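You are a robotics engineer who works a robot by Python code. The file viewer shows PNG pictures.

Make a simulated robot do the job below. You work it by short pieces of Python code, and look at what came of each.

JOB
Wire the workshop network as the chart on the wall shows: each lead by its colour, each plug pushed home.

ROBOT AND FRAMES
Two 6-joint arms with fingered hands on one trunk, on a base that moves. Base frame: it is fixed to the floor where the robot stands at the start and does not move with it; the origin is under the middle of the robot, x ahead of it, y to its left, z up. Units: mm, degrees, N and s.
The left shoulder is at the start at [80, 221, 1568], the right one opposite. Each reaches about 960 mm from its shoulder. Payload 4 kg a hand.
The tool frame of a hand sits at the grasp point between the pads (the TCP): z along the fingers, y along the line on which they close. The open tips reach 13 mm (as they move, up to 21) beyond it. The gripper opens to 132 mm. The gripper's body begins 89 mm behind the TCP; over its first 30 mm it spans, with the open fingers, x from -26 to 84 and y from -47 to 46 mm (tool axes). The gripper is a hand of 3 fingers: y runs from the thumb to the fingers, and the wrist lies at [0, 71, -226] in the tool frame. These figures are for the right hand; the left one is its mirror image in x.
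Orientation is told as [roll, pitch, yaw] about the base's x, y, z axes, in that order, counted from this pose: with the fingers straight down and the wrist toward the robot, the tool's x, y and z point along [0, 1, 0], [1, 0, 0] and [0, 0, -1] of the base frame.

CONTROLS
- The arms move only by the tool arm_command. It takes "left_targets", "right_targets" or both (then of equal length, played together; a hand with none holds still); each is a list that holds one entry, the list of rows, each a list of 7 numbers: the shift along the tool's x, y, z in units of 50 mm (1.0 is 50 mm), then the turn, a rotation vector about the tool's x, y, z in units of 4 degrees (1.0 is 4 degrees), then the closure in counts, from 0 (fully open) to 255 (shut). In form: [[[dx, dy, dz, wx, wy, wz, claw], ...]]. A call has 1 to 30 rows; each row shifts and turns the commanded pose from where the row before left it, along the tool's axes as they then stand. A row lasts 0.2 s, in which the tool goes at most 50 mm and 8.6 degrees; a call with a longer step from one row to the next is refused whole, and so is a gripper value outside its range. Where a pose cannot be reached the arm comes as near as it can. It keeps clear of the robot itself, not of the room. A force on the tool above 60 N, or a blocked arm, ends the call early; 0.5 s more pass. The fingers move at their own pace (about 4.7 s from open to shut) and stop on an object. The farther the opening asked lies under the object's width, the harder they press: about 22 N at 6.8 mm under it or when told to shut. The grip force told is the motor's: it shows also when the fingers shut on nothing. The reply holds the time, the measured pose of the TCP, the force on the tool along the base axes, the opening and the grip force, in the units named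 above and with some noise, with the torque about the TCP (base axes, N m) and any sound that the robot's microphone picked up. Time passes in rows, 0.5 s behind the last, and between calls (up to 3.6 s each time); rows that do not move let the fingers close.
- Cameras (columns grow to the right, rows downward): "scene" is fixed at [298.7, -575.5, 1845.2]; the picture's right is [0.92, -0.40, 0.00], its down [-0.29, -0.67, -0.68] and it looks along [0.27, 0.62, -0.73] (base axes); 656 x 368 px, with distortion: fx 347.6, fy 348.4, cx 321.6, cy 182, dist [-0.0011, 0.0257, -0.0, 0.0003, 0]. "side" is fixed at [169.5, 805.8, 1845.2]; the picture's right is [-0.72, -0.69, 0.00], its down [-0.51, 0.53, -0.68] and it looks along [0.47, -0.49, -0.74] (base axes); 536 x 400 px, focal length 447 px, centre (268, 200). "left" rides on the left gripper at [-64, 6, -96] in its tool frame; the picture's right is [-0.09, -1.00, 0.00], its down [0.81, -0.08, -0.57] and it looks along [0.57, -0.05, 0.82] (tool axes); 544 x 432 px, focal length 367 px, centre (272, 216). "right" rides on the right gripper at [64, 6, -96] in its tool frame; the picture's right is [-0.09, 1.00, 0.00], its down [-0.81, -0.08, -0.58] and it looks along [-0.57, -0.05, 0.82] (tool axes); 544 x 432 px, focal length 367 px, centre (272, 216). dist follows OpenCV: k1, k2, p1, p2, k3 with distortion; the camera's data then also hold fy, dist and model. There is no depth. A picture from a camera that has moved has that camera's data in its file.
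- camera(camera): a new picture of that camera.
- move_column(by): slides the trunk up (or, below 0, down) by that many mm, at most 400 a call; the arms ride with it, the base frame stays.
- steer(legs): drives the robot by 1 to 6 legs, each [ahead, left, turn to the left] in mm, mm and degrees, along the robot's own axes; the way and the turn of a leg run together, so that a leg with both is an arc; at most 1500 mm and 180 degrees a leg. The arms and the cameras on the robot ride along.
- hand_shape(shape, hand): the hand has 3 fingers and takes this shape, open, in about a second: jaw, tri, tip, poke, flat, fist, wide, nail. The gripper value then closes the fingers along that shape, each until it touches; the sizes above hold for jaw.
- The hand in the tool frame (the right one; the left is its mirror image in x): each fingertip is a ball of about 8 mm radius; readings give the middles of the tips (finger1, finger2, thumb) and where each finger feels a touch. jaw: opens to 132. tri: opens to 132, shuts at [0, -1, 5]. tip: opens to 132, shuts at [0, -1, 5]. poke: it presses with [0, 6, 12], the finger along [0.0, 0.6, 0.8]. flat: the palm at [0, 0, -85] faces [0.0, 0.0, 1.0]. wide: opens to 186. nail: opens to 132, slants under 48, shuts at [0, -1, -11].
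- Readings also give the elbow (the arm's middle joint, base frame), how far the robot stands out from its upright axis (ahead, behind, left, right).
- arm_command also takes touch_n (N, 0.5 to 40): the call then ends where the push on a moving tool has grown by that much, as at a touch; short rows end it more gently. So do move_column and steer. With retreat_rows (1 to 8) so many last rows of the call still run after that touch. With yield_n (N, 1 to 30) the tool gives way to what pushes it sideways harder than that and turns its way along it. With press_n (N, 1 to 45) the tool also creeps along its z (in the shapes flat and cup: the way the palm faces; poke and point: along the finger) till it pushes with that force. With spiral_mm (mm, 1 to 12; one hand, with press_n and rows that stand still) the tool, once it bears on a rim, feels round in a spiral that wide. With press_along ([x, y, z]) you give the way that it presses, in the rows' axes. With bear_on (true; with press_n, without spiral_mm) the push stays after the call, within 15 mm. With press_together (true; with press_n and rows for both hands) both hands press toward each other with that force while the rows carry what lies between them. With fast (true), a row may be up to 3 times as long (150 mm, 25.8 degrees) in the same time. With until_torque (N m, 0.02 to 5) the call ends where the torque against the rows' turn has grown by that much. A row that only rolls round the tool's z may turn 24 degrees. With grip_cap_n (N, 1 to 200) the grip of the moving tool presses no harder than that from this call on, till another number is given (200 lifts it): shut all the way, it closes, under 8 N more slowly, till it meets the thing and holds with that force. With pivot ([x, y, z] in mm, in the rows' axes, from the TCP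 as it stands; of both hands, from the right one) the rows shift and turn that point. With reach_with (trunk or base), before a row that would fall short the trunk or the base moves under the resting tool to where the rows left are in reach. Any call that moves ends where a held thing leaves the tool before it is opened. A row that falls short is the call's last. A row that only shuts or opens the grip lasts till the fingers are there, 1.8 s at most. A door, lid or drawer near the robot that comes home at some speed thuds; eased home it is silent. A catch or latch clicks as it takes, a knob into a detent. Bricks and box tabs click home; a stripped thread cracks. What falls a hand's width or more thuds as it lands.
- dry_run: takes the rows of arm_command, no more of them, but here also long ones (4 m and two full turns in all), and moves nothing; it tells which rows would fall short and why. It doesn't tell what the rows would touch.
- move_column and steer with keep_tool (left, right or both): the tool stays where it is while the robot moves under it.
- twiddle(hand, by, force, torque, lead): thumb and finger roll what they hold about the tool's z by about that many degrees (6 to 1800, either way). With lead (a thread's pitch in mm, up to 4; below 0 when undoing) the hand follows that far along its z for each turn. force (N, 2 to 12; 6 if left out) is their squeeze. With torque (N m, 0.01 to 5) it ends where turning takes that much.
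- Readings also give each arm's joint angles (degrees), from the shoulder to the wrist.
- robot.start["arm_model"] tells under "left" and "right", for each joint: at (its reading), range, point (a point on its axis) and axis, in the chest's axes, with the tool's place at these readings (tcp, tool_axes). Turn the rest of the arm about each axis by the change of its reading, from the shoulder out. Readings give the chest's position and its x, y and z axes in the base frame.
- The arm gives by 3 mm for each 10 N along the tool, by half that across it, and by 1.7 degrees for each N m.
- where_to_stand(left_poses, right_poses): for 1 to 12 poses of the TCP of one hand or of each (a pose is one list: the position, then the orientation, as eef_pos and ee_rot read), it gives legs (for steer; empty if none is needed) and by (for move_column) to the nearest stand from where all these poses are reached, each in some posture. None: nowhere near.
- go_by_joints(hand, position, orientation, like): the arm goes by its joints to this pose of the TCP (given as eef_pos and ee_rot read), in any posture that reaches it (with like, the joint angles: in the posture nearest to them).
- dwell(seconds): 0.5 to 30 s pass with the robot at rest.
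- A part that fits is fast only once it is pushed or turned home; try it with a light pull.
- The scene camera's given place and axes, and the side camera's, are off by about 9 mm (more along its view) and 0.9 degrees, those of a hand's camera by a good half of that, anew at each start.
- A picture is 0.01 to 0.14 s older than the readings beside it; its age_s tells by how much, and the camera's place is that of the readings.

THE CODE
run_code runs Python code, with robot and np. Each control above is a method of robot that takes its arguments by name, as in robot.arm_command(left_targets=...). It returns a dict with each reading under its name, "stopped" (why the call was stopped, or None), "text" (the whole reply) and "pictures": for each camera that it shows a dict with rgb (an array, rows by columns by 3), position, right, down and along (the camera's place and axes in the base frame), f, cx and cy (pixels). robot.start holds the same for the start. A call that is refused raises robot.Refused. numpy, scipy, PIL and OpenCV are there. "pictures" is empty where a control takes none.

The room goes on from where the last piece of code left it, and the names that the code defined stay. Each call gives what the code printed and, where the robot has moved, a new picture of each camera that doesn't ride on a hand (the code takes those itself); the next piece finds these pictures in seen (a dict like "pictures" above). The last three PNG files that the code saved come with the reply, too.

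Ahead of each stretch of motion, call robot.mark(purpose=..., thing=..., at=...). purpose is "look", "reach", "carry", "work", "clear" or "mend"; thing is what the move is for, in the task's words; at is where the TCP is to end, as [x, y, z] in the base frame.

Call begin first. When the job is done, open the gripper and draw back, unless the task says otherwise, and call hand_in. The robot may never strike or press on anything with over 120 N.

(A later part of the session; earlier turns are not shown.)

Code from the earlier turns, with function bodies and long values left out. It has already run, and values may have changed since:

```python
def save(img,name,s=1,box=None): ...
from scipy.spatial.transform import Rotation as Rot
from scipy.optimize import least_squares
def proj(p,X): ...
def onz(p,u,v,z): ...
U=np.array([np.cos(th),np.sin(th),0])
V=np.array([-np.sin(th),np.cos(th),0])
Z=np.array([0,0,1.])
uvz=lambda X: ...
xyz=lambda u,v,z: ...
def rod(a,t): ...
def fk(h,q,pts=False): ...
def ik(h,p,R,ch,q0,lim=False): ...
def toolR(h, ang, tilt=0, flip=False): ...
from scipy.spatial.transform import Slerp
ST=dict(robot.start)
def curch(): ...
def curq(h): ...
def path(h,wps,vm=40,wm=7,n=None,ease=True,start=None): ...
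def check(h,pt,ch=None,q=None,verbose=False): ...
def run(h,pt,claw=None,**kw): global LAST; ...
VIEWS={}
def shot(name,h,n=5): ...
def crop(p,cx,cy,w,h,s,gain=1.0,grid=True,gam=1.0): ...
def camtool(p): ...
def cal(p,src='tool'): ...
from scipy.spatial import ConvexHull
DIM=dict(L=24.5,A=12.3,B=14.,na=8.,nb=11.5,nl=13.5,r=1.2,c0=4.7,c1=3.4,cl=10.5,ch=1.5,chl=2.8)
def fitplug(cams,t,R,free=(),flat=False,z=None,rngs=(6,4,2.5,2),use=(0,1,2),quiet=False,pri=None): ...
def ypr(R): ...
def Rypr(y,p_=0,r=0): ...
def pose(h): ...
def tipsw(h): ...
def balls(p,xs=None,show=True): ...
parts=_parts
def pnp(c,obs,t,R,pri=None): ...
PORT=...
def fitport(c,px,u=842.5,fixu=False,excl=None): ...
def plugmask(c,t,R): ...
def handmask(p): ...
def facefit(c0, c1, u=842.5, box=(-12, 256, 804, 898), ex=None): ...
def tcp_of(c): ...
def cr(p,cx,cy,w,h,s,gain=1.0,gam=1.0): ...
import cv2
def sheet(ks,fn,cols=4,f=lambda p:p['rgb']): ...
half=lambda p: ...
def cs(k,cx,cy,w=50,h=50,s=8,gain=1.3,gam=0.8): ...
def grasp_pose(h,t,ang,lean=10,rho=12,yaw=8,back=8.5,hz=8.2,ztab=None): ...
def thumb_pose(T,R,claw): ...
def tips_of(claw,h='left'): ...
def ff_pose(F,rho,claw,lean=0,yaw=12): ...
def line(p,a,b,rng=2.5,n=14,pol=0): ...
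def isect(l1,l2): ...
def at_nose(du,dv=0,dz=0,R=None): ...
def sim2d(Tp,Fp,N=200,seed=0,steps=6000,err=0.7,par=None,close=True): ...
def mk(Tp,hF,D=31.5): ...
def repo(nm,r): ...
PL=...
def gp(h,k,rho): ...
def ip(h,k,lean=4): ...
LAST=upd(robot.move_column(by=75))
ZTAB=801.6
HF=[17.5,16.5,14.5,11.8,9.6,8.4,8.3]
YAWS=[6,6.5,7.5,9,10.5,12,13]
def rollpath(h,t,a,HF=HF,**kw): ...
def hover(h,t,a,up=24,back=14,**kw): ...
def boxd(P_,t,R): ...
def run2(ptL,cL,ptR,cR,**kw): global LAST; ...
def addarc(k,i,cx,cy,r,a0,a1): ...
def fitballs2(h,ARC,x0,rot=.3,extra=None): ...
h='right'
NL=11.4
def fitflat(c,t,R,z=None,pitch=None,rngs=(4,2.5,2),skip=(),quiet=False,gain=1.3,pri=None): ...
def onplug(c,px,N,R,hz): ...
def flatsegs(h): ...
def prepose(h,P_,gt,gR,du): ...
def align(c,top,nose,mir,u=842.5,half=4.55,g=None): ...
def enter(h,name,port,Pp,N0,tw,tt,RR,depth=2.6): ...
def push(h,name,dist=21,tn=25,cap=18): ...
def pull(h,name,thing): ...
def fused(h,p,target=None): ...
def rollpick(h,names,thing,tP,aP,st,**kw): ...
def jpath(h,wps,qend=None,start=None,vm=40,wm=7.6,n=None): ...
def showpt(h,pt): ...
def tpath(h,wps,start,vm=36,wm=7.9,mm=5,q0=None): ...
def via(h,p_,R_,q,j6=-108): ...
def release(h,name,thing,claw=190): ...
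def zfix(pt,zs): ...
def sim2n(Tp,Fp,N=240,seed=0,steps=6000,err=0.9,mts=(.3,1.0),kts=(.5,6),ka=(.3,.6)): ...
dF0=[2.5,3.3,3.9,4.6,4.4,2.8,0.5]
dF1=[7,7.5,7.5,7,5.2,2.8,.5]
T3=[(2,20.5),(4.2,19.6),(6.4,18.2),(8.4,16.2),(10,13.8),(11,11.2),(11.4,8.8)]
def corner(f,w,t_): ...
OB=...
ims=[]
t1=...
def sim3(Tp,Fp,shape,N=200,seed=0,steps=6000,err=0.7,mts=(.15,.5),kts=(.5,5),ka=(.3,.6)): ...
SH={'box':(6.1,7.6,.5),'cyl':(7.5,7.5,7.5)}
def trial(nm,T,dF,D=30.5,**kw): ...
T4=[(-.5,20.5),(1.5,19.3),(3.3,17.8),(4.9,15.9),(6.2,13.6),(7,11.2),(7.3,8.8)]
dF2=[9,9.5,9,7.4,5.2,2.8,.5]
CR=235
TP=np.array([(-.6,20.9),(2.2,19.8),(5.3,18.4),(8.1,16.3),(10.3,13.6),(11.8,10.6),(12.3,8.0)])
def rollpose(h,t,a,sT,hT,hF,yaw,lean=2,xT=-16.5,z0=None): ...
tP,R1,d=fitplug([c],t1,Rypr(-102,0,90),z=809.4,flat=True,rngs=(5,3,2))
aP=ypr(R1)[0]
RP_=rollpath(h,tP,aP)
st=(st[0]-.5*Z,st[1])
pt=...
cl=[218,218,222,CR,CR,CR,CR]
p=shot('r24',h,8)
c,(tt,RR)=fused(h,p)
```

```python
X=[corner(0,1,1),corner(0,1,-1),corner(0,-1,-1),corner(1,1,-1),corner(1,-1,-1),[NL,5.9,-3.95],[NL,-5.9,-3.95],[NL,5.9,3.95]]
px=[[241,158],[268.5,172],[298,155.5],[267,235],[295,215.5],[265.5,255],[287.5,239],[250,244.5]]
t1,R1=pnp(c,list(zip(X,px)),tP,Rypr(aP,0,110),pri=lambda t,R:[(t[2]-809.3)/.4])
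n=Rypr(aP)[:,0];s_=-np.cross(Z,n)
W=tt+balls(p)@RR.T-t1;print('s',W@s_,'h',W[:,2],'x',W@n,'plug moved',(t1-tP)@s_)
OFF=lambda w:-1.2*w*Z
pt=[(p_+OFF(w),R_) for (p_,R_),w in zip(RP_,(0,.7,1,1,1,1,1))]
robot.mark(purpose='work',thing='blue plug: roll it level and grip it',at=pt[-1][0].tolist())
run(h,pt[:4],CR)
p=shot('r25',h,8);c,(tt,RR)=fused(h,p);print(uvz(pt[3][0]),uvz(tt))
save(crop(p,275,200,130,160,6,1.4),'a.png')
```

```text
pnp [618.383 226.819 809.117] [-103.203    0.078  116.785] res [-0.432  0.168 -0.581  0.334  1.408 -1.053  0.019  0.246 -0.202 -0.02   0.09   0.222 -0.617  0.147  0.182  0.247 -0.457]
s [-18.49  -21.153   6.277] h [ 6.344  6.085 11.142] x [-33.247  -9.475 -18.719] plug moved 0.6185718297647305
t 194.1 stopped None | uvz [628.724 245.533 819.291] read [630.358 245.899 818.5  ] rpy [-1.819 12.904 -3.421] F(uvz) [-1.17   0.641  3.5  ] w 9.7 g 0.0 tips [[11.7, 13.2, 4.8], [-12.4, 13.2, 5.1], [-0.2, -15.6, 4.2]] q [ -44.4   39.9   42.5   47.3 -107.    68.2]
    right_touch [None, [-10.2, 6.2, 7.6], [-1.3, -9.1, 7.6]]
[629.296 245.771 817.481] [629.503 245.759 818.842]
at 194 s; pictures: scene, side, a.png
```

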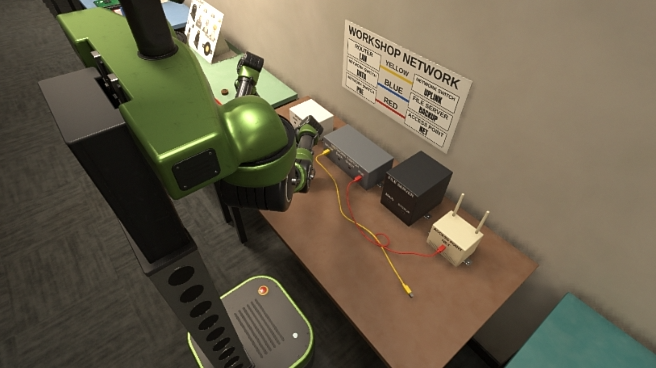

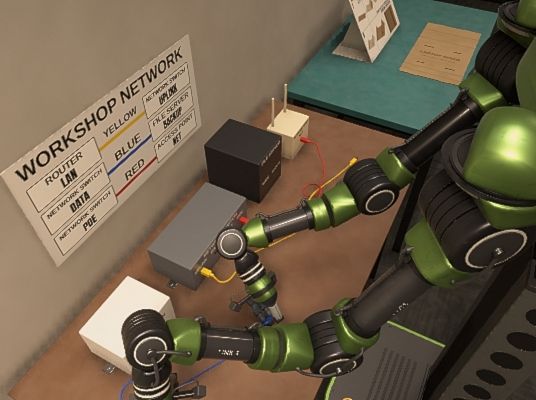

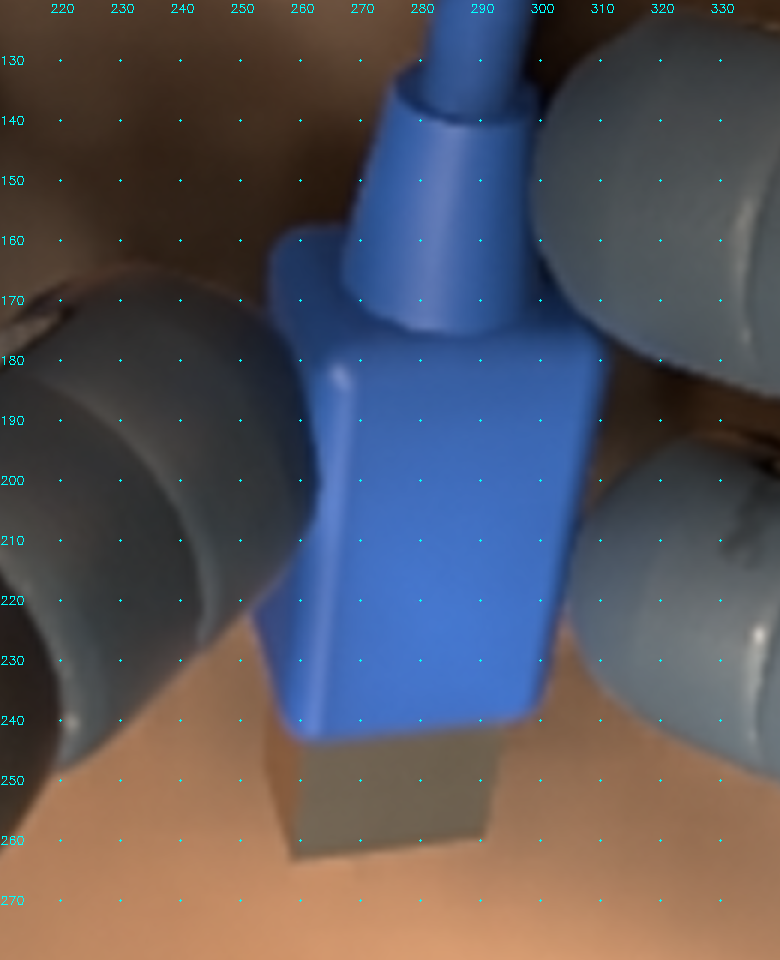

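```python
pt2=[(p_-b*n,R_) for (p_,R_),b in zip(pt[3:],(0,.4,.8,1))]
run(h,pt2,CR);print(tipsw(h)[:,2]-ZTAB)
p=shot('r26',h,8);c,(tt,RR)=fused(h,p);print(uvz(pt2[-1][0]),uvz(tt))
save(crop(p,275,205,130,160,6,1.4),'a.png')
```

```text
t 195.5 stopped None | uvz [624.455 248.783 815.503] read [625.084 248.94  814.6  ] rpy [-1.793 -1.885 -2.104] F(uvz) [-0.984 -1.282  6.   ] w 10.7 g 0.0 tips [[11.4, 14.6, 5.1], [-12.8, 14.4, 5.1], [-0.1, -14.0, 3.6]] q [ -49.8   33.7   56.6   35.6 -105.1   73.3]
    right_touch [[12.4, 8.5, 9.6], [-9.8, 8.5, 5.3], [3.3, -10.9, 10.3]]
[8.932 9.683 9.85 ]
[625.527 249.19  812.871] [624.769 248.861 815.052]
at 195 s; pictures: scene, side, a.png
```

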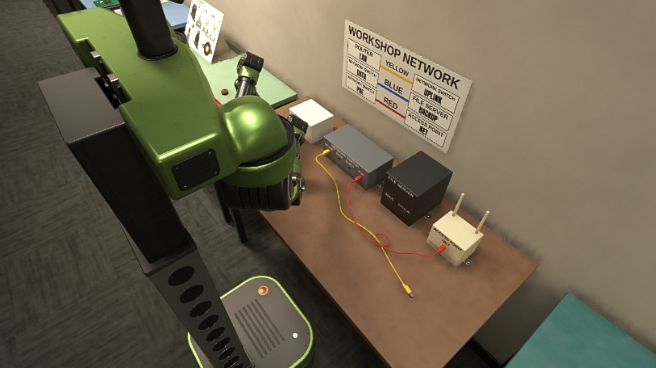

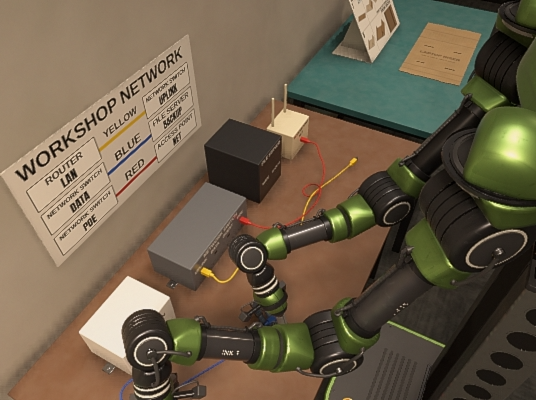

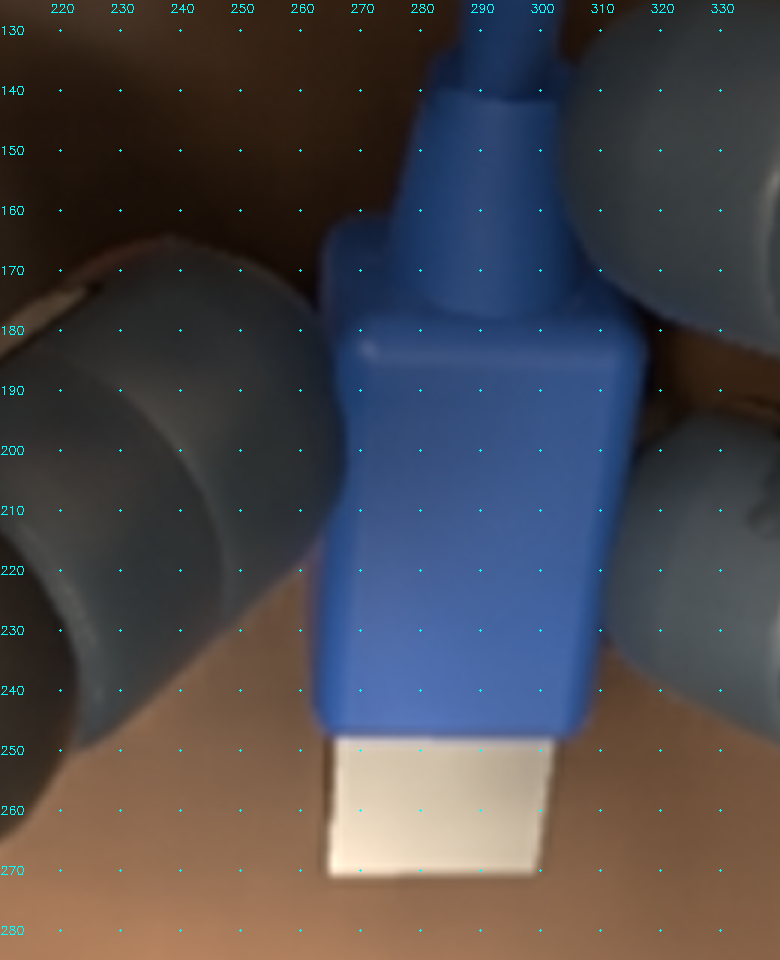

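```python
run(h,[(tt,RR),(tt+1.0*Z,RR),(tt+2.2*Z,RR)],255,grip_cap_n=16)
p=shot('r27',h,8);c,(tt,RR)=fused(h,p)
t1=onz(c,284,248,807.8+5.85);t1[2]=807.8
t1,R1=fitflat(c,t1,Rypr(aP),z=807.8,pitch=0,rngs=(6,4,3,2));fitflat(c,t1,R1);save(fitflat.im,'a.png')
y_,p_,r_=ypr(R1);gt,gR=RR.T@(t1-tt),RR.T@Rypr(y_-.5,p_/2,r_-1.5);print(gt,gR,(tipsw(h)-t1)@R1)
PORT['DATA']=xyz(841.3,154,849.6)
p1,R1_=prepose(h,PORT['DATA'],gt,gR,-6.5)
SL=Slerp([0,1],Rot.from_matrix([RR,R1_]))
q1=via(h,tt+30*Z+18*U-14*V,SL(.12).as_matrix(),curq(h))
qm=via(h,xyz(712,190,872),SL(.48).as_matrix(),[-40,25,75,5,-108,5])
q3=via(h,p1-30*U+3*V+5*Z,SL(.9).as_matrix(),[-40,40,55,-28,-105,-55])
pt=jpath(h,[q1,qm,q3,(p1,R1_)],start=(tt,RR),wm=8.0)
check(h,pt);showpt(h,pt);print(np.round([uvz(a+b@(gt+13.4*gR[:,0])) for a,b in pt]))
```

```text
t 196.2 stopped None | uvz [624.659 248.588 815.123] read [625.319 248.666 814.2  ] rpy [-1.813 -1.94  -2.137] F(uvz) [-0.292  0.809  0.7  ] w 10.8 g 16.0 tips [[12.0, 11.7, 5.2], [-12.8, 14.4, 5.1], [0.2, -12.3, 2.5]] q [ -49.8   33.6   56.9   35.5 -105.1   73.3]
    right_touch [[10.2, 6.9, 6.8], [-11.3, 7.8, 3.8], [-1.6, -6.3, 3.8]]
plug uvz [617.182 229.328 807.965] ypr [-98.587  -1.352  -2.941] res 0.11 sd [0.048 0.185 0.188 0.281 0.721 0.12 ]
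plug uvz [617.231 229.478 808.13 ] ypr [-98.629  -1.449  -2.966] res 0.11 sd [0.048 0.434 0.448 0.41  0.72  0.132]
[-20.542  -1.746   7.294] [[-0.993 -0.118 -0.029]
 [-0.121  0.986  0.112]
 [ 0.016  0.115 -0.993]] [[-33.664   9.217   3.253]
 [ -9.32   14.625   3.932]
 [-19.274 -13.475   4.008]]
tilt 18 [ -48.   23.   79.   31. -108.   55.]
tilt 36 [ -44.   16.   92.    4. -108.    7.]
tilt 19 [ -42.   26.   77.  -26. -108.  -45.]
right rows 21 maxstep 15 min margin 7.1 err 0.0 end [ -40.   44.   46.  -30. -106.  -61.] max dq [ 1.  6. 11.  5.  1.  8.]
[625. 249. 815.] [-2. -2. -2.] low -1.0
[627. 248. 817.] [ 0. -3. -1.] low 2.0
[631. 245. 824.] [ 5. -4.  2.] low 8.0
[636. 239. 835.] [10. -8.  6.] low 17.0
[643. 235. 845.] [ 14. -12.  10.] low 24.0
[654. 230. 851.] [ 17. -17.  14.] low 28.0
[666. 224. 857.] [ 18. -22.  19.] low 31.0
[678. 216. 862.] [ 18. -28.  24.] low 34.0
[689. 208. 866.] [ 15. -33.  31.] low 36.0
[700. 199. 870.] [ 12. -37.  39.] low 38.0
[710. 192. 872.] [  7. -39.  48.] low 39.0
[718. 186. 872.] [  1. -40.  58.] low 39.0
[727. 180. 871.] [ -5. -39.  67.] low 39.0
[736. 175. 870.] [-10. -37.  77.] low 38.0
[745. 169. 868.] [-14. -34.  85.] low 38.0
[754. 164. 866.] [-17. -29.  92.] low 38.0
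[763. 159. 864.] [-17. -24.  98.] low 38.0
[771. 156. 862.] [-16. -19. 103.] low 38.0
[782. 155. 858.] [-13. -15. 107.] low 36.0
[794. 155. 854.] [ -8. -10. 110.] low 34.0
[800. 154. 855.] [ -4.  -8. 112.] low 36.0
[803. 152. 856.] [ -2.  -6. 113.] low 39.0
[[612. 217. 808.]
 [614. 216. 810.]
 [620. 213. 814.]
 [629. 208. 822.]
 [640. 204. 829.]
 [655. 200. 834.]
 [671. 194. 839.]
 [687. 187. 845.]
 [703. 180. 851.]
 [718. 173. 856.]
 [731. 167. 861.]
 [742. 163. 864.]
 [754. 159. 866.]
 [765. 156. 867.]
 [776. 154. 867.]
 [787. 152. 867.]
 [797. 151. 865.]
 [806. 151. 863.]
 [816. 153. 857.]
 [828. 155. 851.]
 [835. 155. 849.]
 [837. 154. 850.]]
at 196 s; pictures: scene, side, a.png
```

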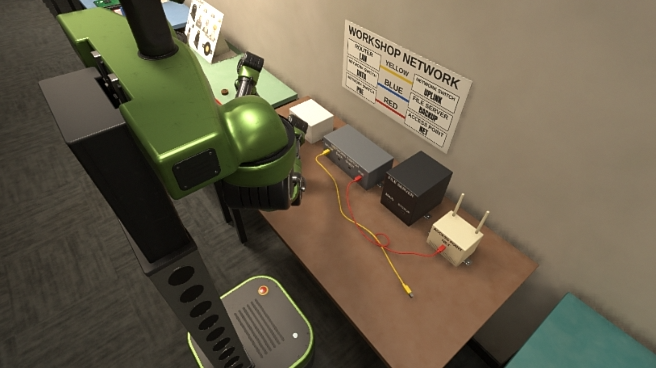

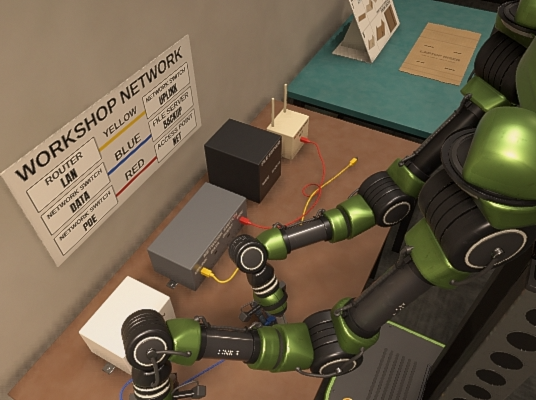

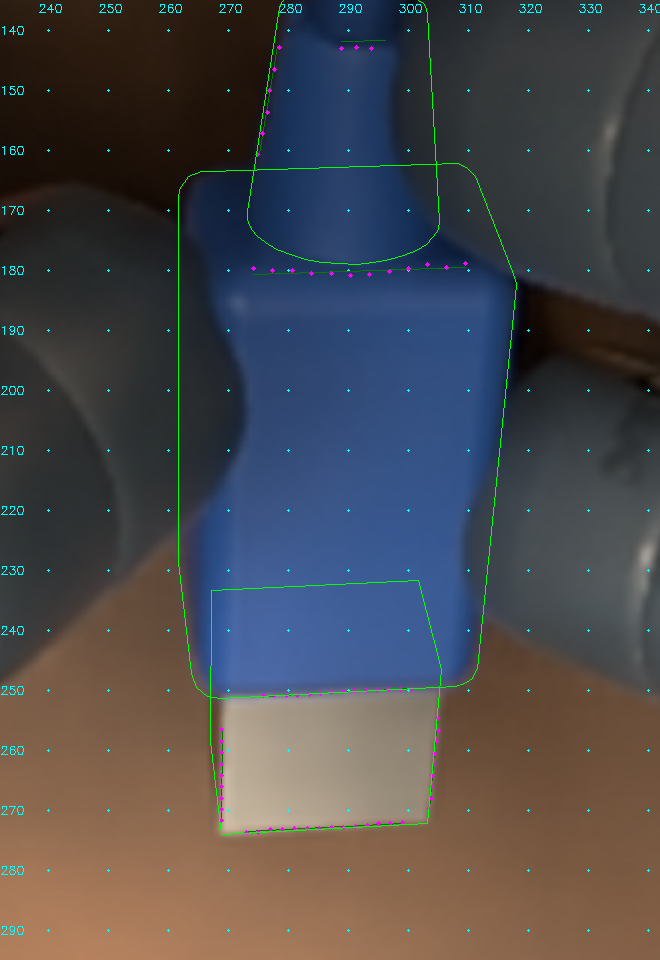

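```python
robot.mark(purpose='carry',thing='blue plug to switch DATA',at=p1.tolist())
run(h,pt,255)
p=shot('r28',h,8);c,(tt,RR)=fused(h,p,p1)
t1,R1=fitflat(c,tt+RR@gt,RR@gR);print(RR.T@(t1-tt),RR.T@R1)
save(p['rgb'],'a.png',1.5);save(crop(p,282,277,80,64,13,2.0,gam=.7),'b.png')
```

```text
t 200.9 stopped None | uvz [804.434 151.856 857.705] read [803.953 153.58  856.5  ] rpy [ -1.414  -6.093 112.535] F(uvz) [0.644 0.442 0.1  ] w 11.0 g 16.4 tips [[12.0, 11.7, 5.2], [-12.8, 14.4, 5.1], [0.2, -12.3, 2.5]] q [ -40.3   43.6   46.9  -29.9 -107.2  -60.7]
    right_touch [[11.3, 7.0, 8.0], [-11.0, 8.2, 3.6], [-1.6, -6.4, 4.7]]
plug uvz [824.842 154.27  850.16 ] ypr [15.589 -2.504 -0.472] res 0.21 sd [0.483 0.265 0.564 0.899 0.447 0.155]
[-20.82   -1.619   7.192] [[-0.993 -0.118  0.018]
 [-0.116  0.986  0.119]
 [-0.032  0.116 -0.993]]
at 201 s; pictures: scene, side, a.png, b.png
```

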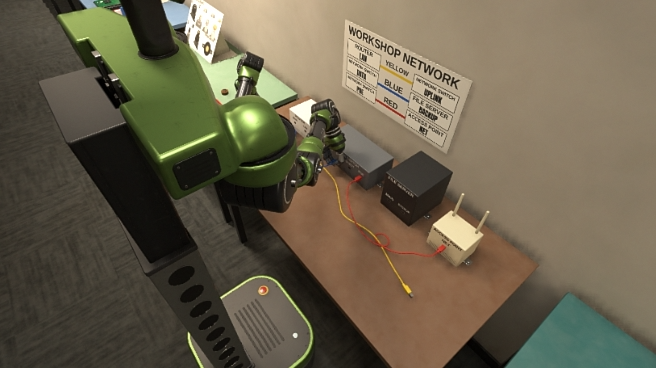

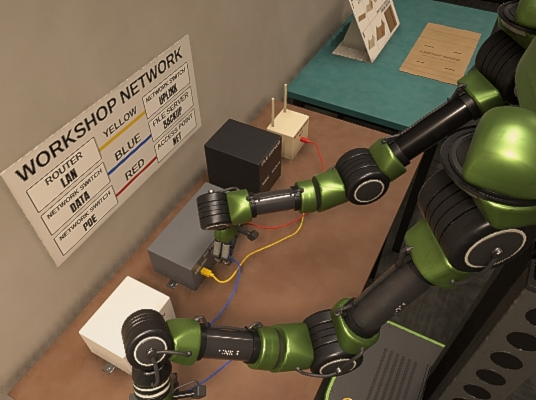

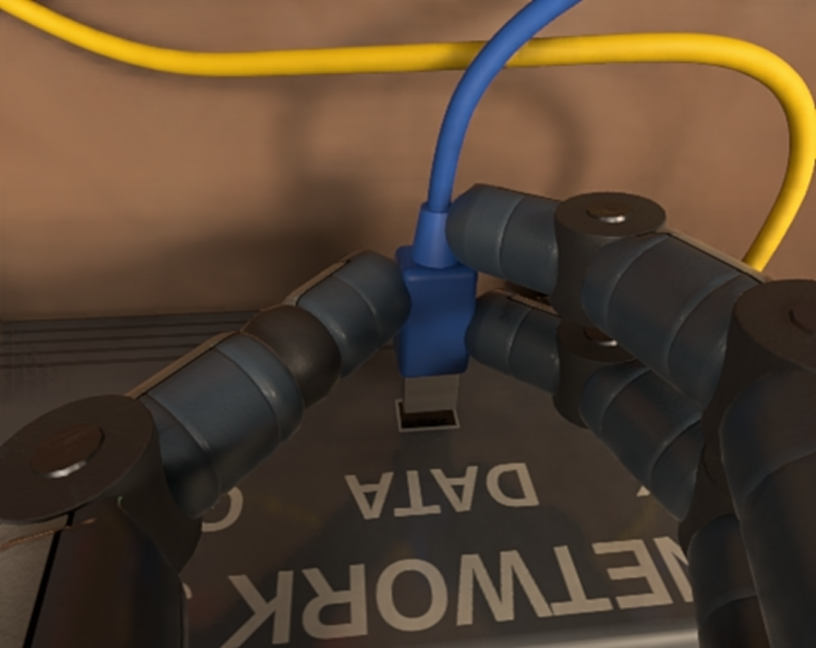

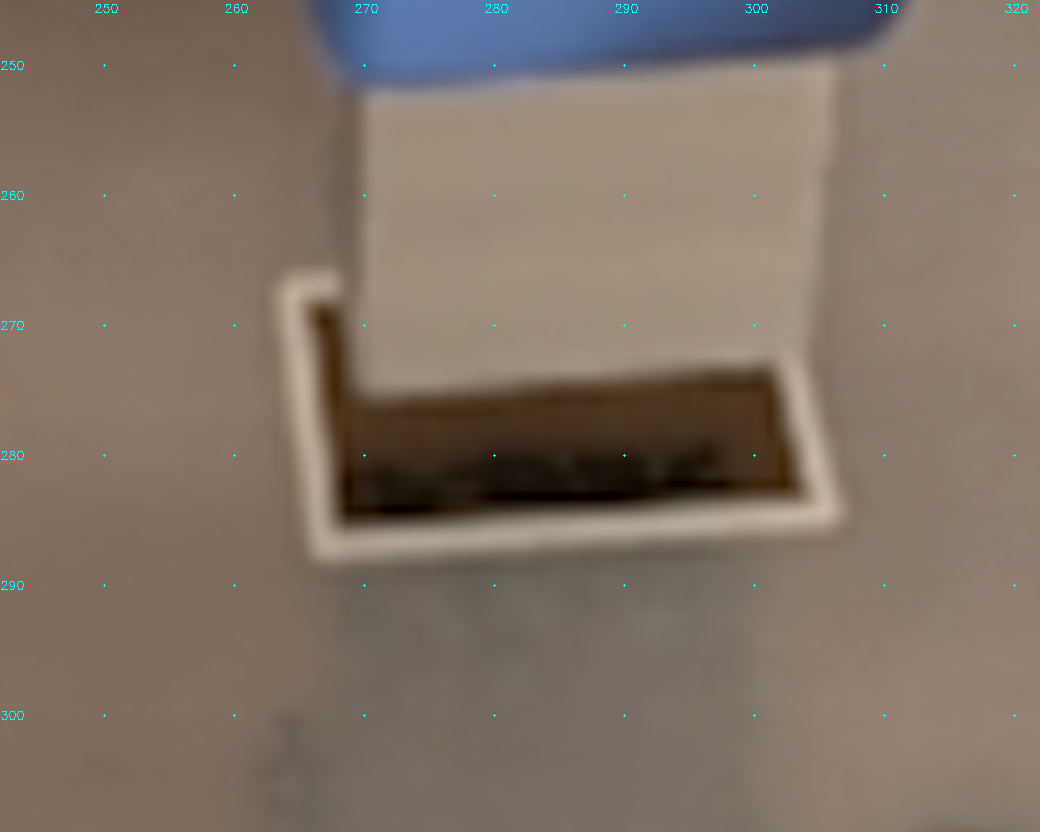

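```python
Pf=fitport(c,(285,276),excl=plugmask(c,t1,R1))
top=[proj(c,Pf+k*6.5*V+4.55*Z)-[0,.3] for k in(-1,1)];print(top,line(p,(271,285.4),(301,283.3),1.2))
nf=line(p,(272,275.6),(299,273),2);nr_=line(p,(306,253),(304,269),2);nl_=line(p,(269.8,255),(269.6,268),2)
nose=[isect(nf,nl_),isect(nf,nr_)];print(nose)
Pp,N0,tw,tw0=align(c,top,nose,(285,279.7),u=841.2)
off=uvz(N0-Pp)
if abs(off[1])<2 and abs(off[2])<2.5 and abs(tw)<4: gn=enter(h,'r29','blue plug into switch DATA',Pp,N0,tw-tw0,tt,RR)
```

```text
port [840.738 154.197 850.705] px [284.495 275.724]  [12, 0, 4, 11] res 0.05
[array([267.8  , 286.032]), array([304.618, 283.498])] (array([286.015, 284.564]), array([ 0.998, -0.069]))
[array([269.088, 275.72 ]), array([303.885, 272.739])]
port [841.2   154.3   850.134] w 13.08 tilt -0.0 | g 5.43 nose w 12.08 twist -1.6 off [-5.431 -0.177  0.839]
t 202.4 stopped None | uvz [810.994 152.585 859.115] read [810.559 153.8   856.2  ] rpy [ -1.536  -7.867 112.453] F(uvz) [-2.13   0.183 -0.3  ] w 11.0 g 15.8 tips [[12.0, 11.7, 5.2], [-12.8, 14.4, 5.1], [0.2, -12.3, 2.5]] q [ -39.4   43.9   46.5  -28.5 -105.8  -60.9]
    right_touch [[10.5, 7.0, 6.6], [-11.4, 8.3, 3.5], [-0.6, -5.5, 4.4]]
nose edge [ 1.859 -0.079  2.97 ]
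at 203 s; pictures: scene, side, b.png
```

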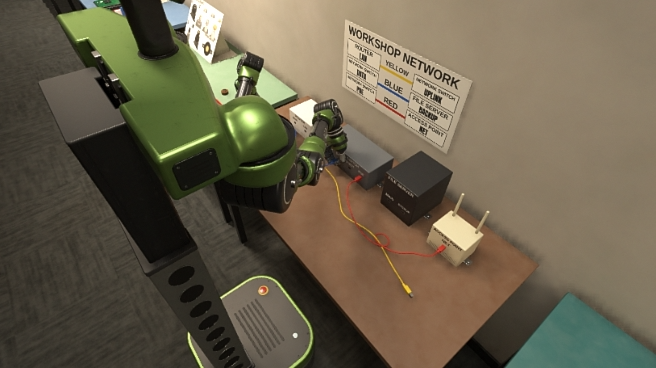

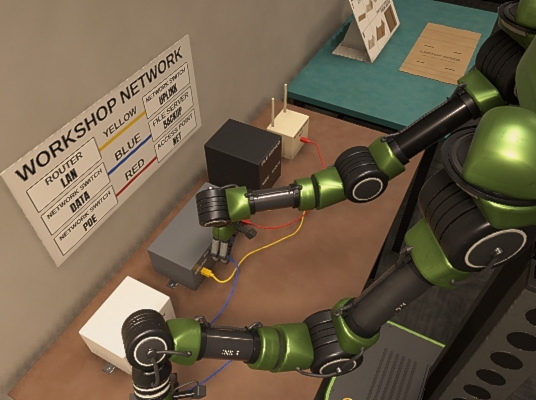

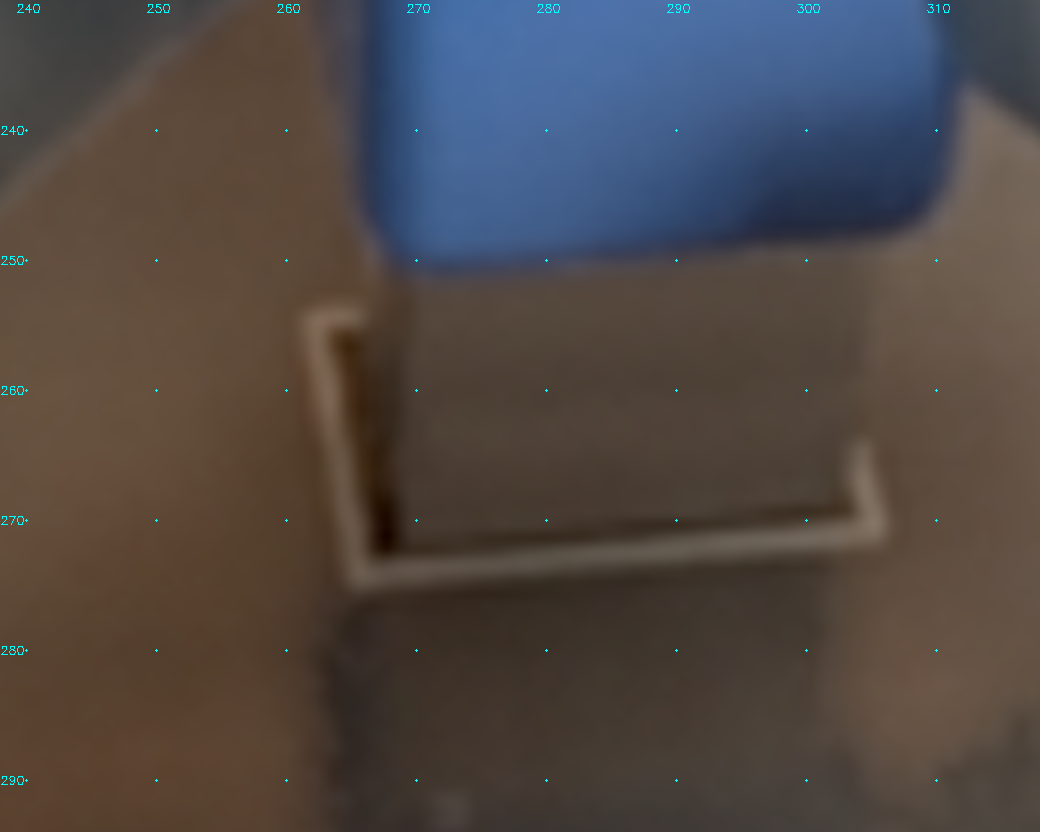

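```python
def push(h,name,dist=21,tn=25,cap=18,dv=0,dz=0):
    p0,R0=pose(h);o=dv*V+dz*Z
    pt=[(p0+o+x*U,R0) for x in np.linspace(0,dist,int(np.ceil(dist/2.1))+1)]
    if dv or dz: pt=[(p0,R0)]+pt
    run(h,pt,255,touch_n=tn,grip_cap_n=cap)
    p=shot(name,h,8);t2,R2=camtool(p);print('nose edge',uvz(t2+R2@gn-Pp))
    save(crop(p,278,235,130,130,7,1.8,gam=.75),'b.png')
push(h,'r30',dv=-.6)
if 'snap' in str(LAST.get('heard','')): pull(h,'r31','blue plug in DATA')
```

```text
t 205.3 stopped None | uvz [824.491 152.515 857.131] read [823.471 153.911 857.1  ] rpy [ -0.679  -7.788 112.775] F(uvz) [-23.978  -4.375   2.5  ] w 11.8 g 17.9 tips [[12.0, 11.7, 5.2], [-12.8, 14.4, 5.1], [-0.4, -11.2, 3.3]] q [ -38.4   48.6   37.4  -28.  -102.1  -60.4]
    right_touch [[10.5, 7.6, 5.9], [-10.9, 7.3, 4.4], [-0.9, -5.8, 4.0]]
    heard snap
nose edge [15.057  0.028  0.528]
t 206.3 stopped None | uvz [821.864 153.472 856.994] read [821.621 152.873 857.7  ] rpy [ -1.681  -7.957 112.54 ] F(uvz) [ 3.989 -1.329 -1.4  ] w 11.8 g 17.9 tips [[12.0, 11.7, 5.2], [-12.8, 14.4, 5.1], [-0.4, -11.2, 3.3]] q [ -38.9   45.6   43.5  -28.5 -104.3  -60.6]
    right_touch [[11.3, 7.8, 5.5], [-11.4, 8.2, 3.1], [-1.3, -6.2, 2.4]]
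at 206 s; pictures: scene, side, b.png
```

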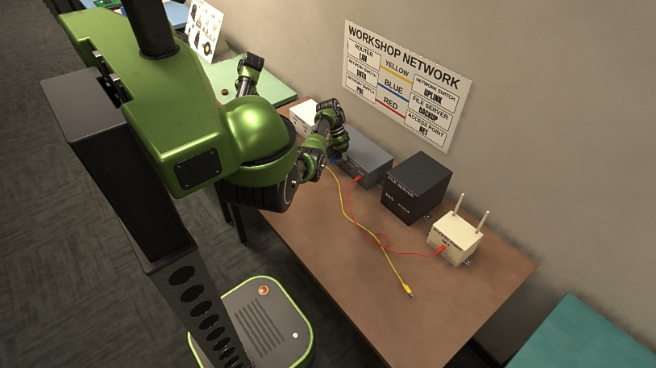

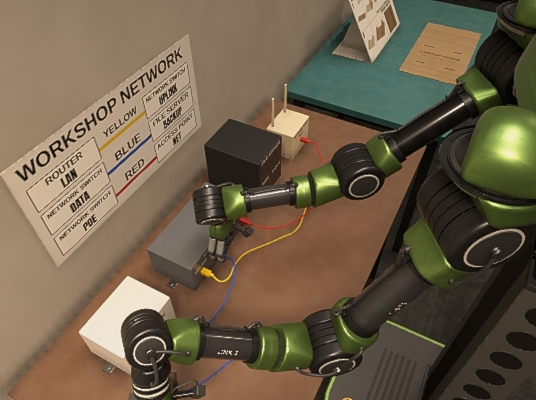

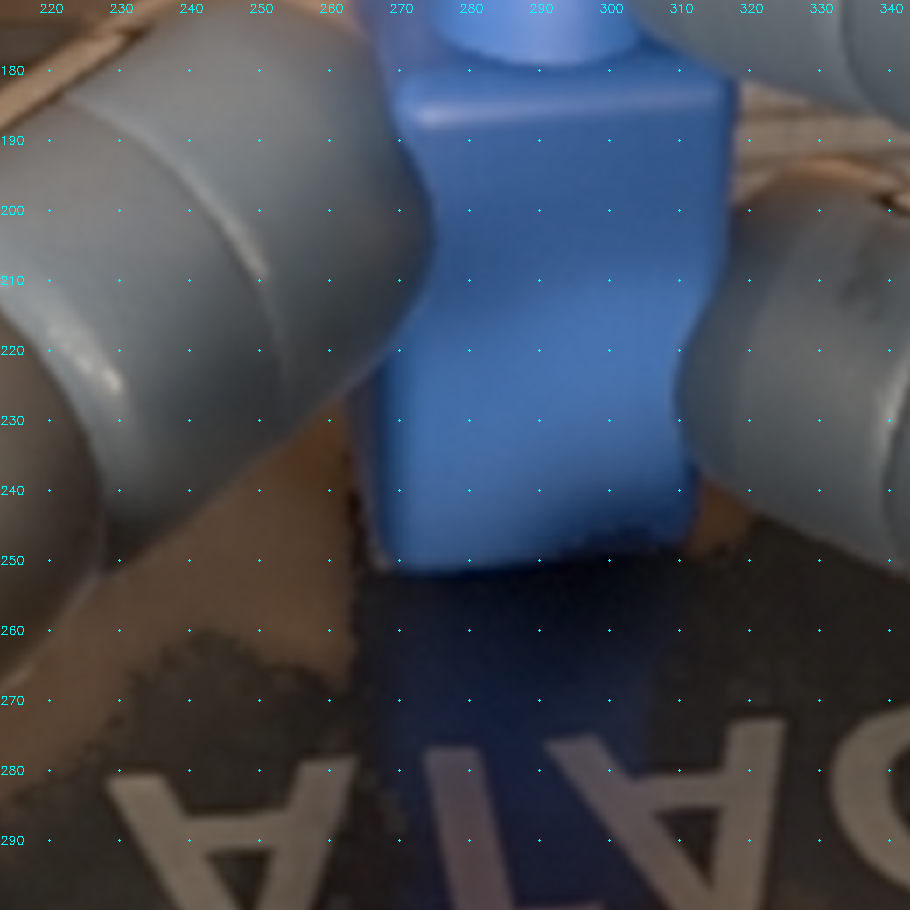

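```python
release(h,'r32','blue plug in DATA',claw=195)
TP[-1,1]=8.6;HF[:]=list(TP[:,1]-[9,9.5,9,7.4,5.2,2.8,.8])
PL['blueB']=(xyz(590.5,248,809.4),-106.5)
ph,Rh_=hover(h,*PL['blueB'],lean=5)
st=pose(h);SL=Slerp([0,1],Rot.from_matrix([st[1],Rh_]))
qm=via(h,xyz(712,215,880),SL(.52).as_matrix(),[-44,16,92,4,-108,7])
pt=jpath(h,[qm,(ph,Rh_,[-47,40,41,51,-105,69])],start=st,wm=8.1)
pt=zfix(pt,[(0,pt[0][0][2]),(.2,883),(.5,880),(.8,860),(1,pt[-1][0][2])])
Q=check(h,pt);showpt(h,pt);check(h,rollpath(h,*PL['blueB'],lean=5),q=Q[-1]);
```

```text
t 207.5 stopped None | uvz [803.358 153.446 882.512] read [802.623 152.915 880.2  ] rpy [ -1.702  -7.902 112.676] F(uvz) [ 0.205  0.358 -0.5  ] w 31.2 g 0.0 tips [[11.9, 23.0, 4.7], [-12.7, 22.8, 5.4], [0.3, -25.3, 3.7]] q [ -39.8   42.1   53.9  -29.3 -110.7  -63.3]
tilt 3 [ -44.   71.   -7.   10. -105.    7.]
right rows 18 maxstep 19 min margin -10.0 err 0.0 end [ -46.   42.   43.   52. -105.   78.] max dq [ 1.  5. 10.  6.  4. 10.]
[803. 153. 883.] [ -2.  -8. 113.] low 64.0
[804. 162. 883.] [ -0.  -8. 110.] low 64.0
[800. 177. 883.] [  2.  -8. 105.] low 64.0
[789. 189. 883.] [ 5. -7. 97.] low 65.0
[775. 196. 883.] [ 6. -6. 89.] low 65.0
[760. 200. 883.] [ 7. -4. 82.] low 66.0
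[746. 203. 882.] [ 7. -3. 74.] low 66.0
[734. 206. 882.] [ 6. -1. 66.] low 67.0
[723. 209. 881.] [ 6.  1. 59.] low 66.0
[714. 214. 880.] [ 4.  2. 51.] low 64.0
[706. 220. 878.] [ 3.  3. 43.] low 62.0
[699. 227. 875.] [ 2.  4. 36.] low 58.0
[691. 234. 871.] [ 0.  5. 28.] low 53.0
[682. 243. 866.] [-1.  6. 20.] low 48.0
[672. 252. 862.] [-2.  8. 13.] low 43.0
[660. 261. 858.] [-3.  9.  5.] low 38.0
[642. 268. 854.] [-4. 12. -3.] low 34.0
[626. 271. 850.] [-5. 14. -8.] low 29.0
[615. 271. 847.] [ -5.  15. -11.] low 25.0
right rows 6 maxstep 3 min margin 11.1 err 0.0 end [ -53.   35.   54.   36. -102.   81.] max dq [2. 1. 4. 4. 1. 2.]
at 208 s; pictures: scene, side, b.png
```

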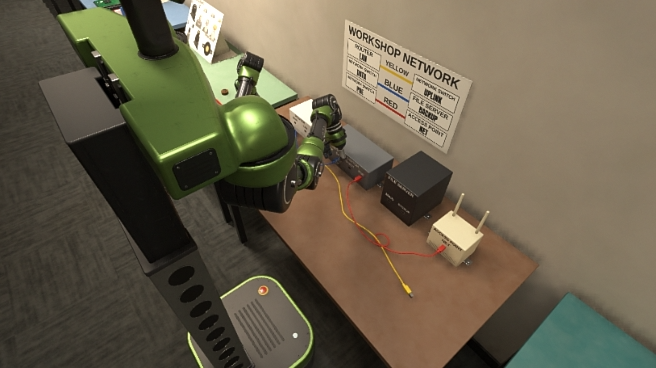

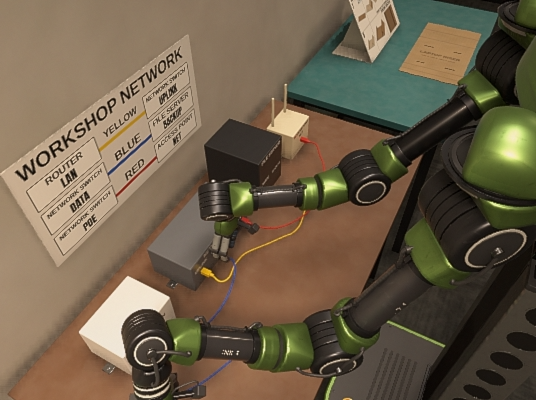

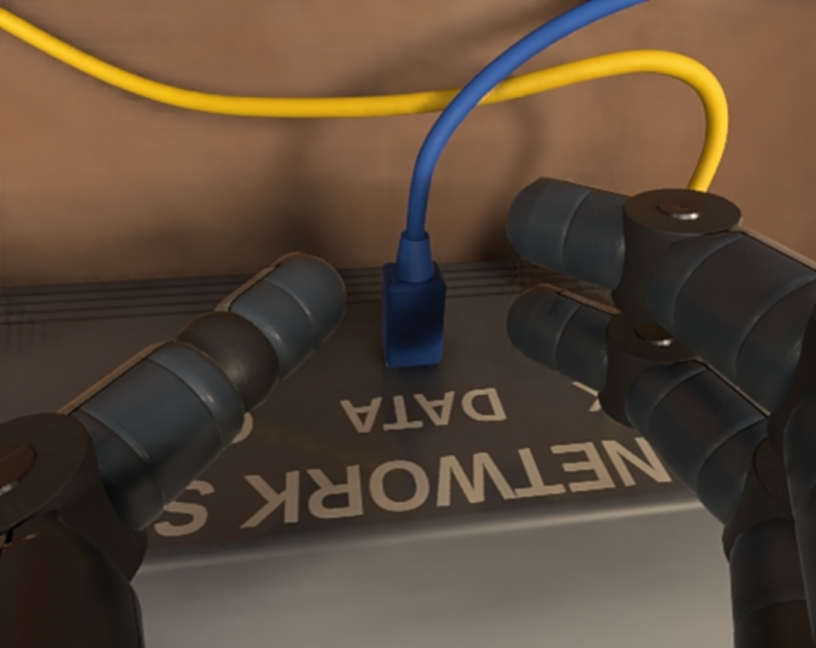

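```python
def via(h,p_,R_,q,j6=-108,b0=0):
    ch=curch();sh=ch[0]+ch[1]@fk(h,np.array(q,float),True)[2][0];d=p_-sh;d[2]=0;ax=np.cross(d/np.linalg.norm(d),Z);q0=np.array(q,float)
    for b in range(b0,60):
        q,e=ik(h,p_,rod(ax,np.radians(b))@R_,ch,q0)
        if q[4]>j6 and e<.5 and q[2]>25: break
    print('tilt',b,np.round(q));return q
qm=via(h,xyz(745,235,885),SL(.5).as_matrix(),[-44,30,65,4,-108,7],j6=-109)
pt=jpath(h,[qm,(ph,Rh_,[-47,40,41,51,-105,69])],start=st,wm=8.1)
pt=[(np.r_[a[:2],max(a[2],z_)],b) for (a,b),z_ in zip(pt,np.interp(np.linspace(0,1,len(pt)),[0,.5,1],[870,875,ph[2]]))]
Q=check(h,pt);showpt(h,pt)
```

```text
tilt 40 [ -43.   27.   78.   10. -109.    5.]
right rows 21 maxstep 15 min margin 4.8 err 0.0 end [ -46.   42.   43.   52. -105.   78.] max dq [0. 3. 5. 5. 1. 8.]
[803. 153. 883.] [ -2.  -8. 113.] low 64.0
[802. 159. 881.] [ -3. -10. 111.] low 62.0
[799. 168. 880.] [ -5. -13. 107.] low 58.0
[794. 181. 879.] [ -7. -18. 102.] low 55.0
[788. 192. 879.] [ -7. -23.  96.] low 53.0
[781. 202. 880.] [ -6. -28.  89.] low 52.0
[773. 210. 881.] [ -4. -31.  82.] low 52.0
[765. 218. 883.] [ -1. -34.  73.] low 52.0
[757. 225. 884.] [  4. -36.  64.] low 53.0
[749. 232. 885.] [  9. -36.  54.] low 54.0
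[741. 239. 885.] [ 13. -34.  45.] low 55.0
[732. 245. 883.] [ 17. -31.  36.] low 54.0
[722. 250. 878.] [ 19. -26.  29.] low 51.0
[711. 254. 872.] [ 20. -21.  23.] low 47.0
[699. 258. 866.] [ 19. -15.  18.] low 44.0
[686. 261. 863.] [ 18. -10.  13.] low 44.0
[673. 264. 860.] [15. -4.  8.] low 44.0
[659. 266. 857.] [11.  1.  4.] low 42.0
[645. 268. 855.] [ 7.  6. -0.] low 37.0
[631. 269. 852.] [ 1. 11. -5.] low 32.0
[620. 270. 849.] [-3. 14. -9.] low 28.0
[615. 271. 847.] [ -5.  15. -11.] low 25.0
at 208 s; pictures: none, as the robot has not moved
```

```python
pt=zfix(pt,[(0,pt[0][0][2]),(.2,888),(.45,886),(.75,864),(1,ph[2])])
check(h,pt)
robot.mark(purpose='reach',thing='other blue plug',at=ph.tolist())
run(h,pt,195);print(uvz(ph),ST['chest position'])
p=shot('r33',h,8);c,st=fused(h,p,ph);COL='blue'
t,a=PL['blueB'];fitplug([c],t,Rypr(a,0,90),flat=True,rngs=(9,7,5,3,2))
tP,R1,d=fitplug([c],t,Rypr(a,0,90),flat=True,z=809.4,rngs=(9,7,5,3,2));aP=ypr(R1)[0];save(fitplug.im,'a.png');save(p['rgb'],'b.png',1.5)
```

```text
right rows 21 maxstep 15 min margin 3.7 err 0.0 end [ -46.   42.   43.   52. -105.   78.] max dq [0. 3. 5. 5. 1. 8.]
t 212.2 stopped None | uvz [614.79  267.473 846.131] read [615.018 270.778 845.2  ] rpy [ -5.112  14.662 -10.555] F(uvz) [ 0.566 -0.574  0.7  ] w 31.4 g 0.0 tips [[11.9, 23.0, 4.7], [-12.7, 22.8, 5.4], [0.3, -25.3, 3.7]] q [ -46.1   40.7   44.8   51.6 -105.3   78.8]
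[615.337 270.632 846.709] [220.7, 76.2, 1370.7]
plug uvz [609.027 262.327 834.901] ypr [-107.753   -0.      90.   ] {} med res 0.12 px n 49 sd [0.303 0.463 0.611 0.02  0.02  0.069]
plug uvz [591.704 246.047 809.4  ] ypr [-108.2   -0.    90. ] {} med res 0.06 px n 56 sd [0.062 0.104 0.022 0.02  0.02  0.169]
at 212 s; pictures: scene, side, a.png, b.png
```

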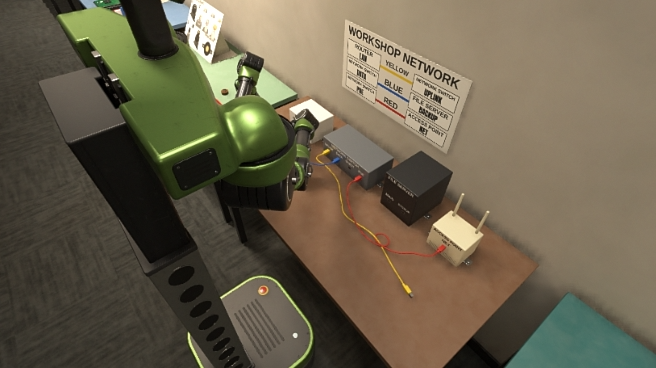

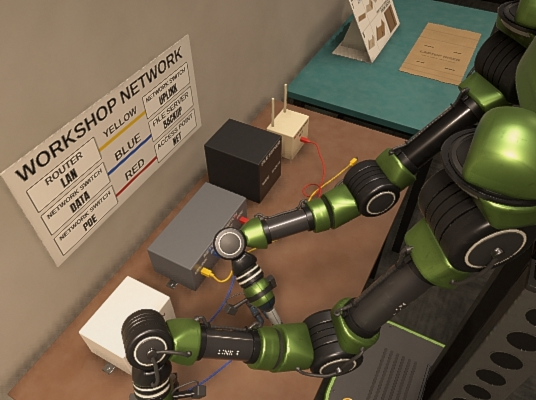

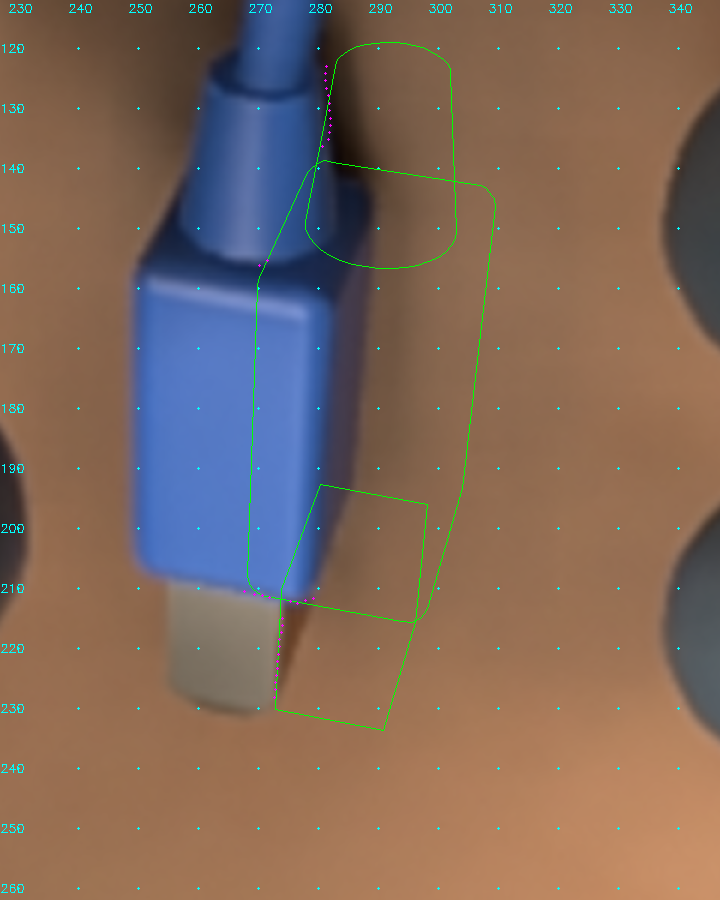

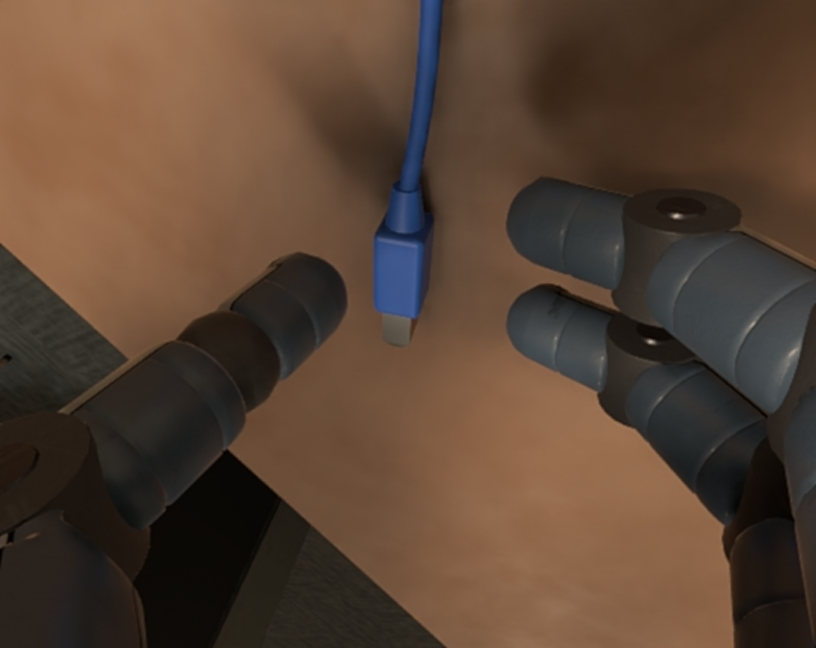

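```python
t=onz(c,264,209.7,809.4+7.3);t[2]=809.4
fitplug([c],t,Rypr(-107.5,0,90),z=809.4,rngs=(4,3,2))
tP,R1,d=fitplug([c],t,Rypr(-107.5,0,90),flat=True,z=809.4,rngs=(4,3,2));aP=ypr(R1)[0];save(fitplug.im,'b.png')
def land(h,name,thing,tP,aP,st,**kw):
    RP_=rollpath(h,tP,aP,**kw);n=Rypr(aP)[:,0]
    pt=path(h,[(RP_[0][0]+9*Z-1.0*n,RP_[0][1]),RP_[0]],n=7,start=st)
    check(h,pt+RP_[1:])
    robot.mark(purpose='reach',thing=thing,at=RP_[0][0].tolist())
    run(h,pt,CR)
    p=shot(name,h,8);c,(tt,RR)=fused(h,p);print('target',uvz(RP_[0][0]),'at',uvz(tt))
    save(crop(p,272,205,130,160,6,1.4),'a.png');return RP_,p,c,tt,RR
if np.linalg.norm(tP-t)<2: RP_,p,c,tt,RR=land(h,'r34','other blue plug',tP,aP,st,lean=5,xT=-17)
```

```text
plug uvz [584.449 250.111 809.393] ypr [-108.905   -3.3     88.751] {} med res 0.47 px n 212 sd [0.056 0.102 0.022 0.648 0.374 0.147]
plug uvz [584.833 250.288 809.387] ypr [-108.844   -0.003   89.992] {} med res 0.19 px n 212 sd [0.034 0.064 0.023 0.02  0.022 0.069]
right rows 13 maxstep 6 min margin 9.9 err 0.0 end [ -54.   34.   56.   36. -101.   84.] max dq [2. 1. 3. 4. 1. 2.]
t 214.1 stopped None | uvz [604.797 260.932 826.195] read [604.34  262.353 825.   ] rpy [ -4.583  15.262 -12.389] F(uvz) [-1.306  0.159  6.4  ] w 10.9 g 0.0 tips [[12.1, 11.9, 4.8], [-11.7, 13.4, 4.0], [0.3, -15.1, 3.6]] q [ -45.9   37.2   47.3   52.4 -103.2   78.9]
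    right_touch [None, None, [2.5, -14.4, 12.8]]
target [602.92  260.765 822.709] at [604.646 261.581 825.543]
at 214 s; pictures: scene, side, b.png, a.png
```

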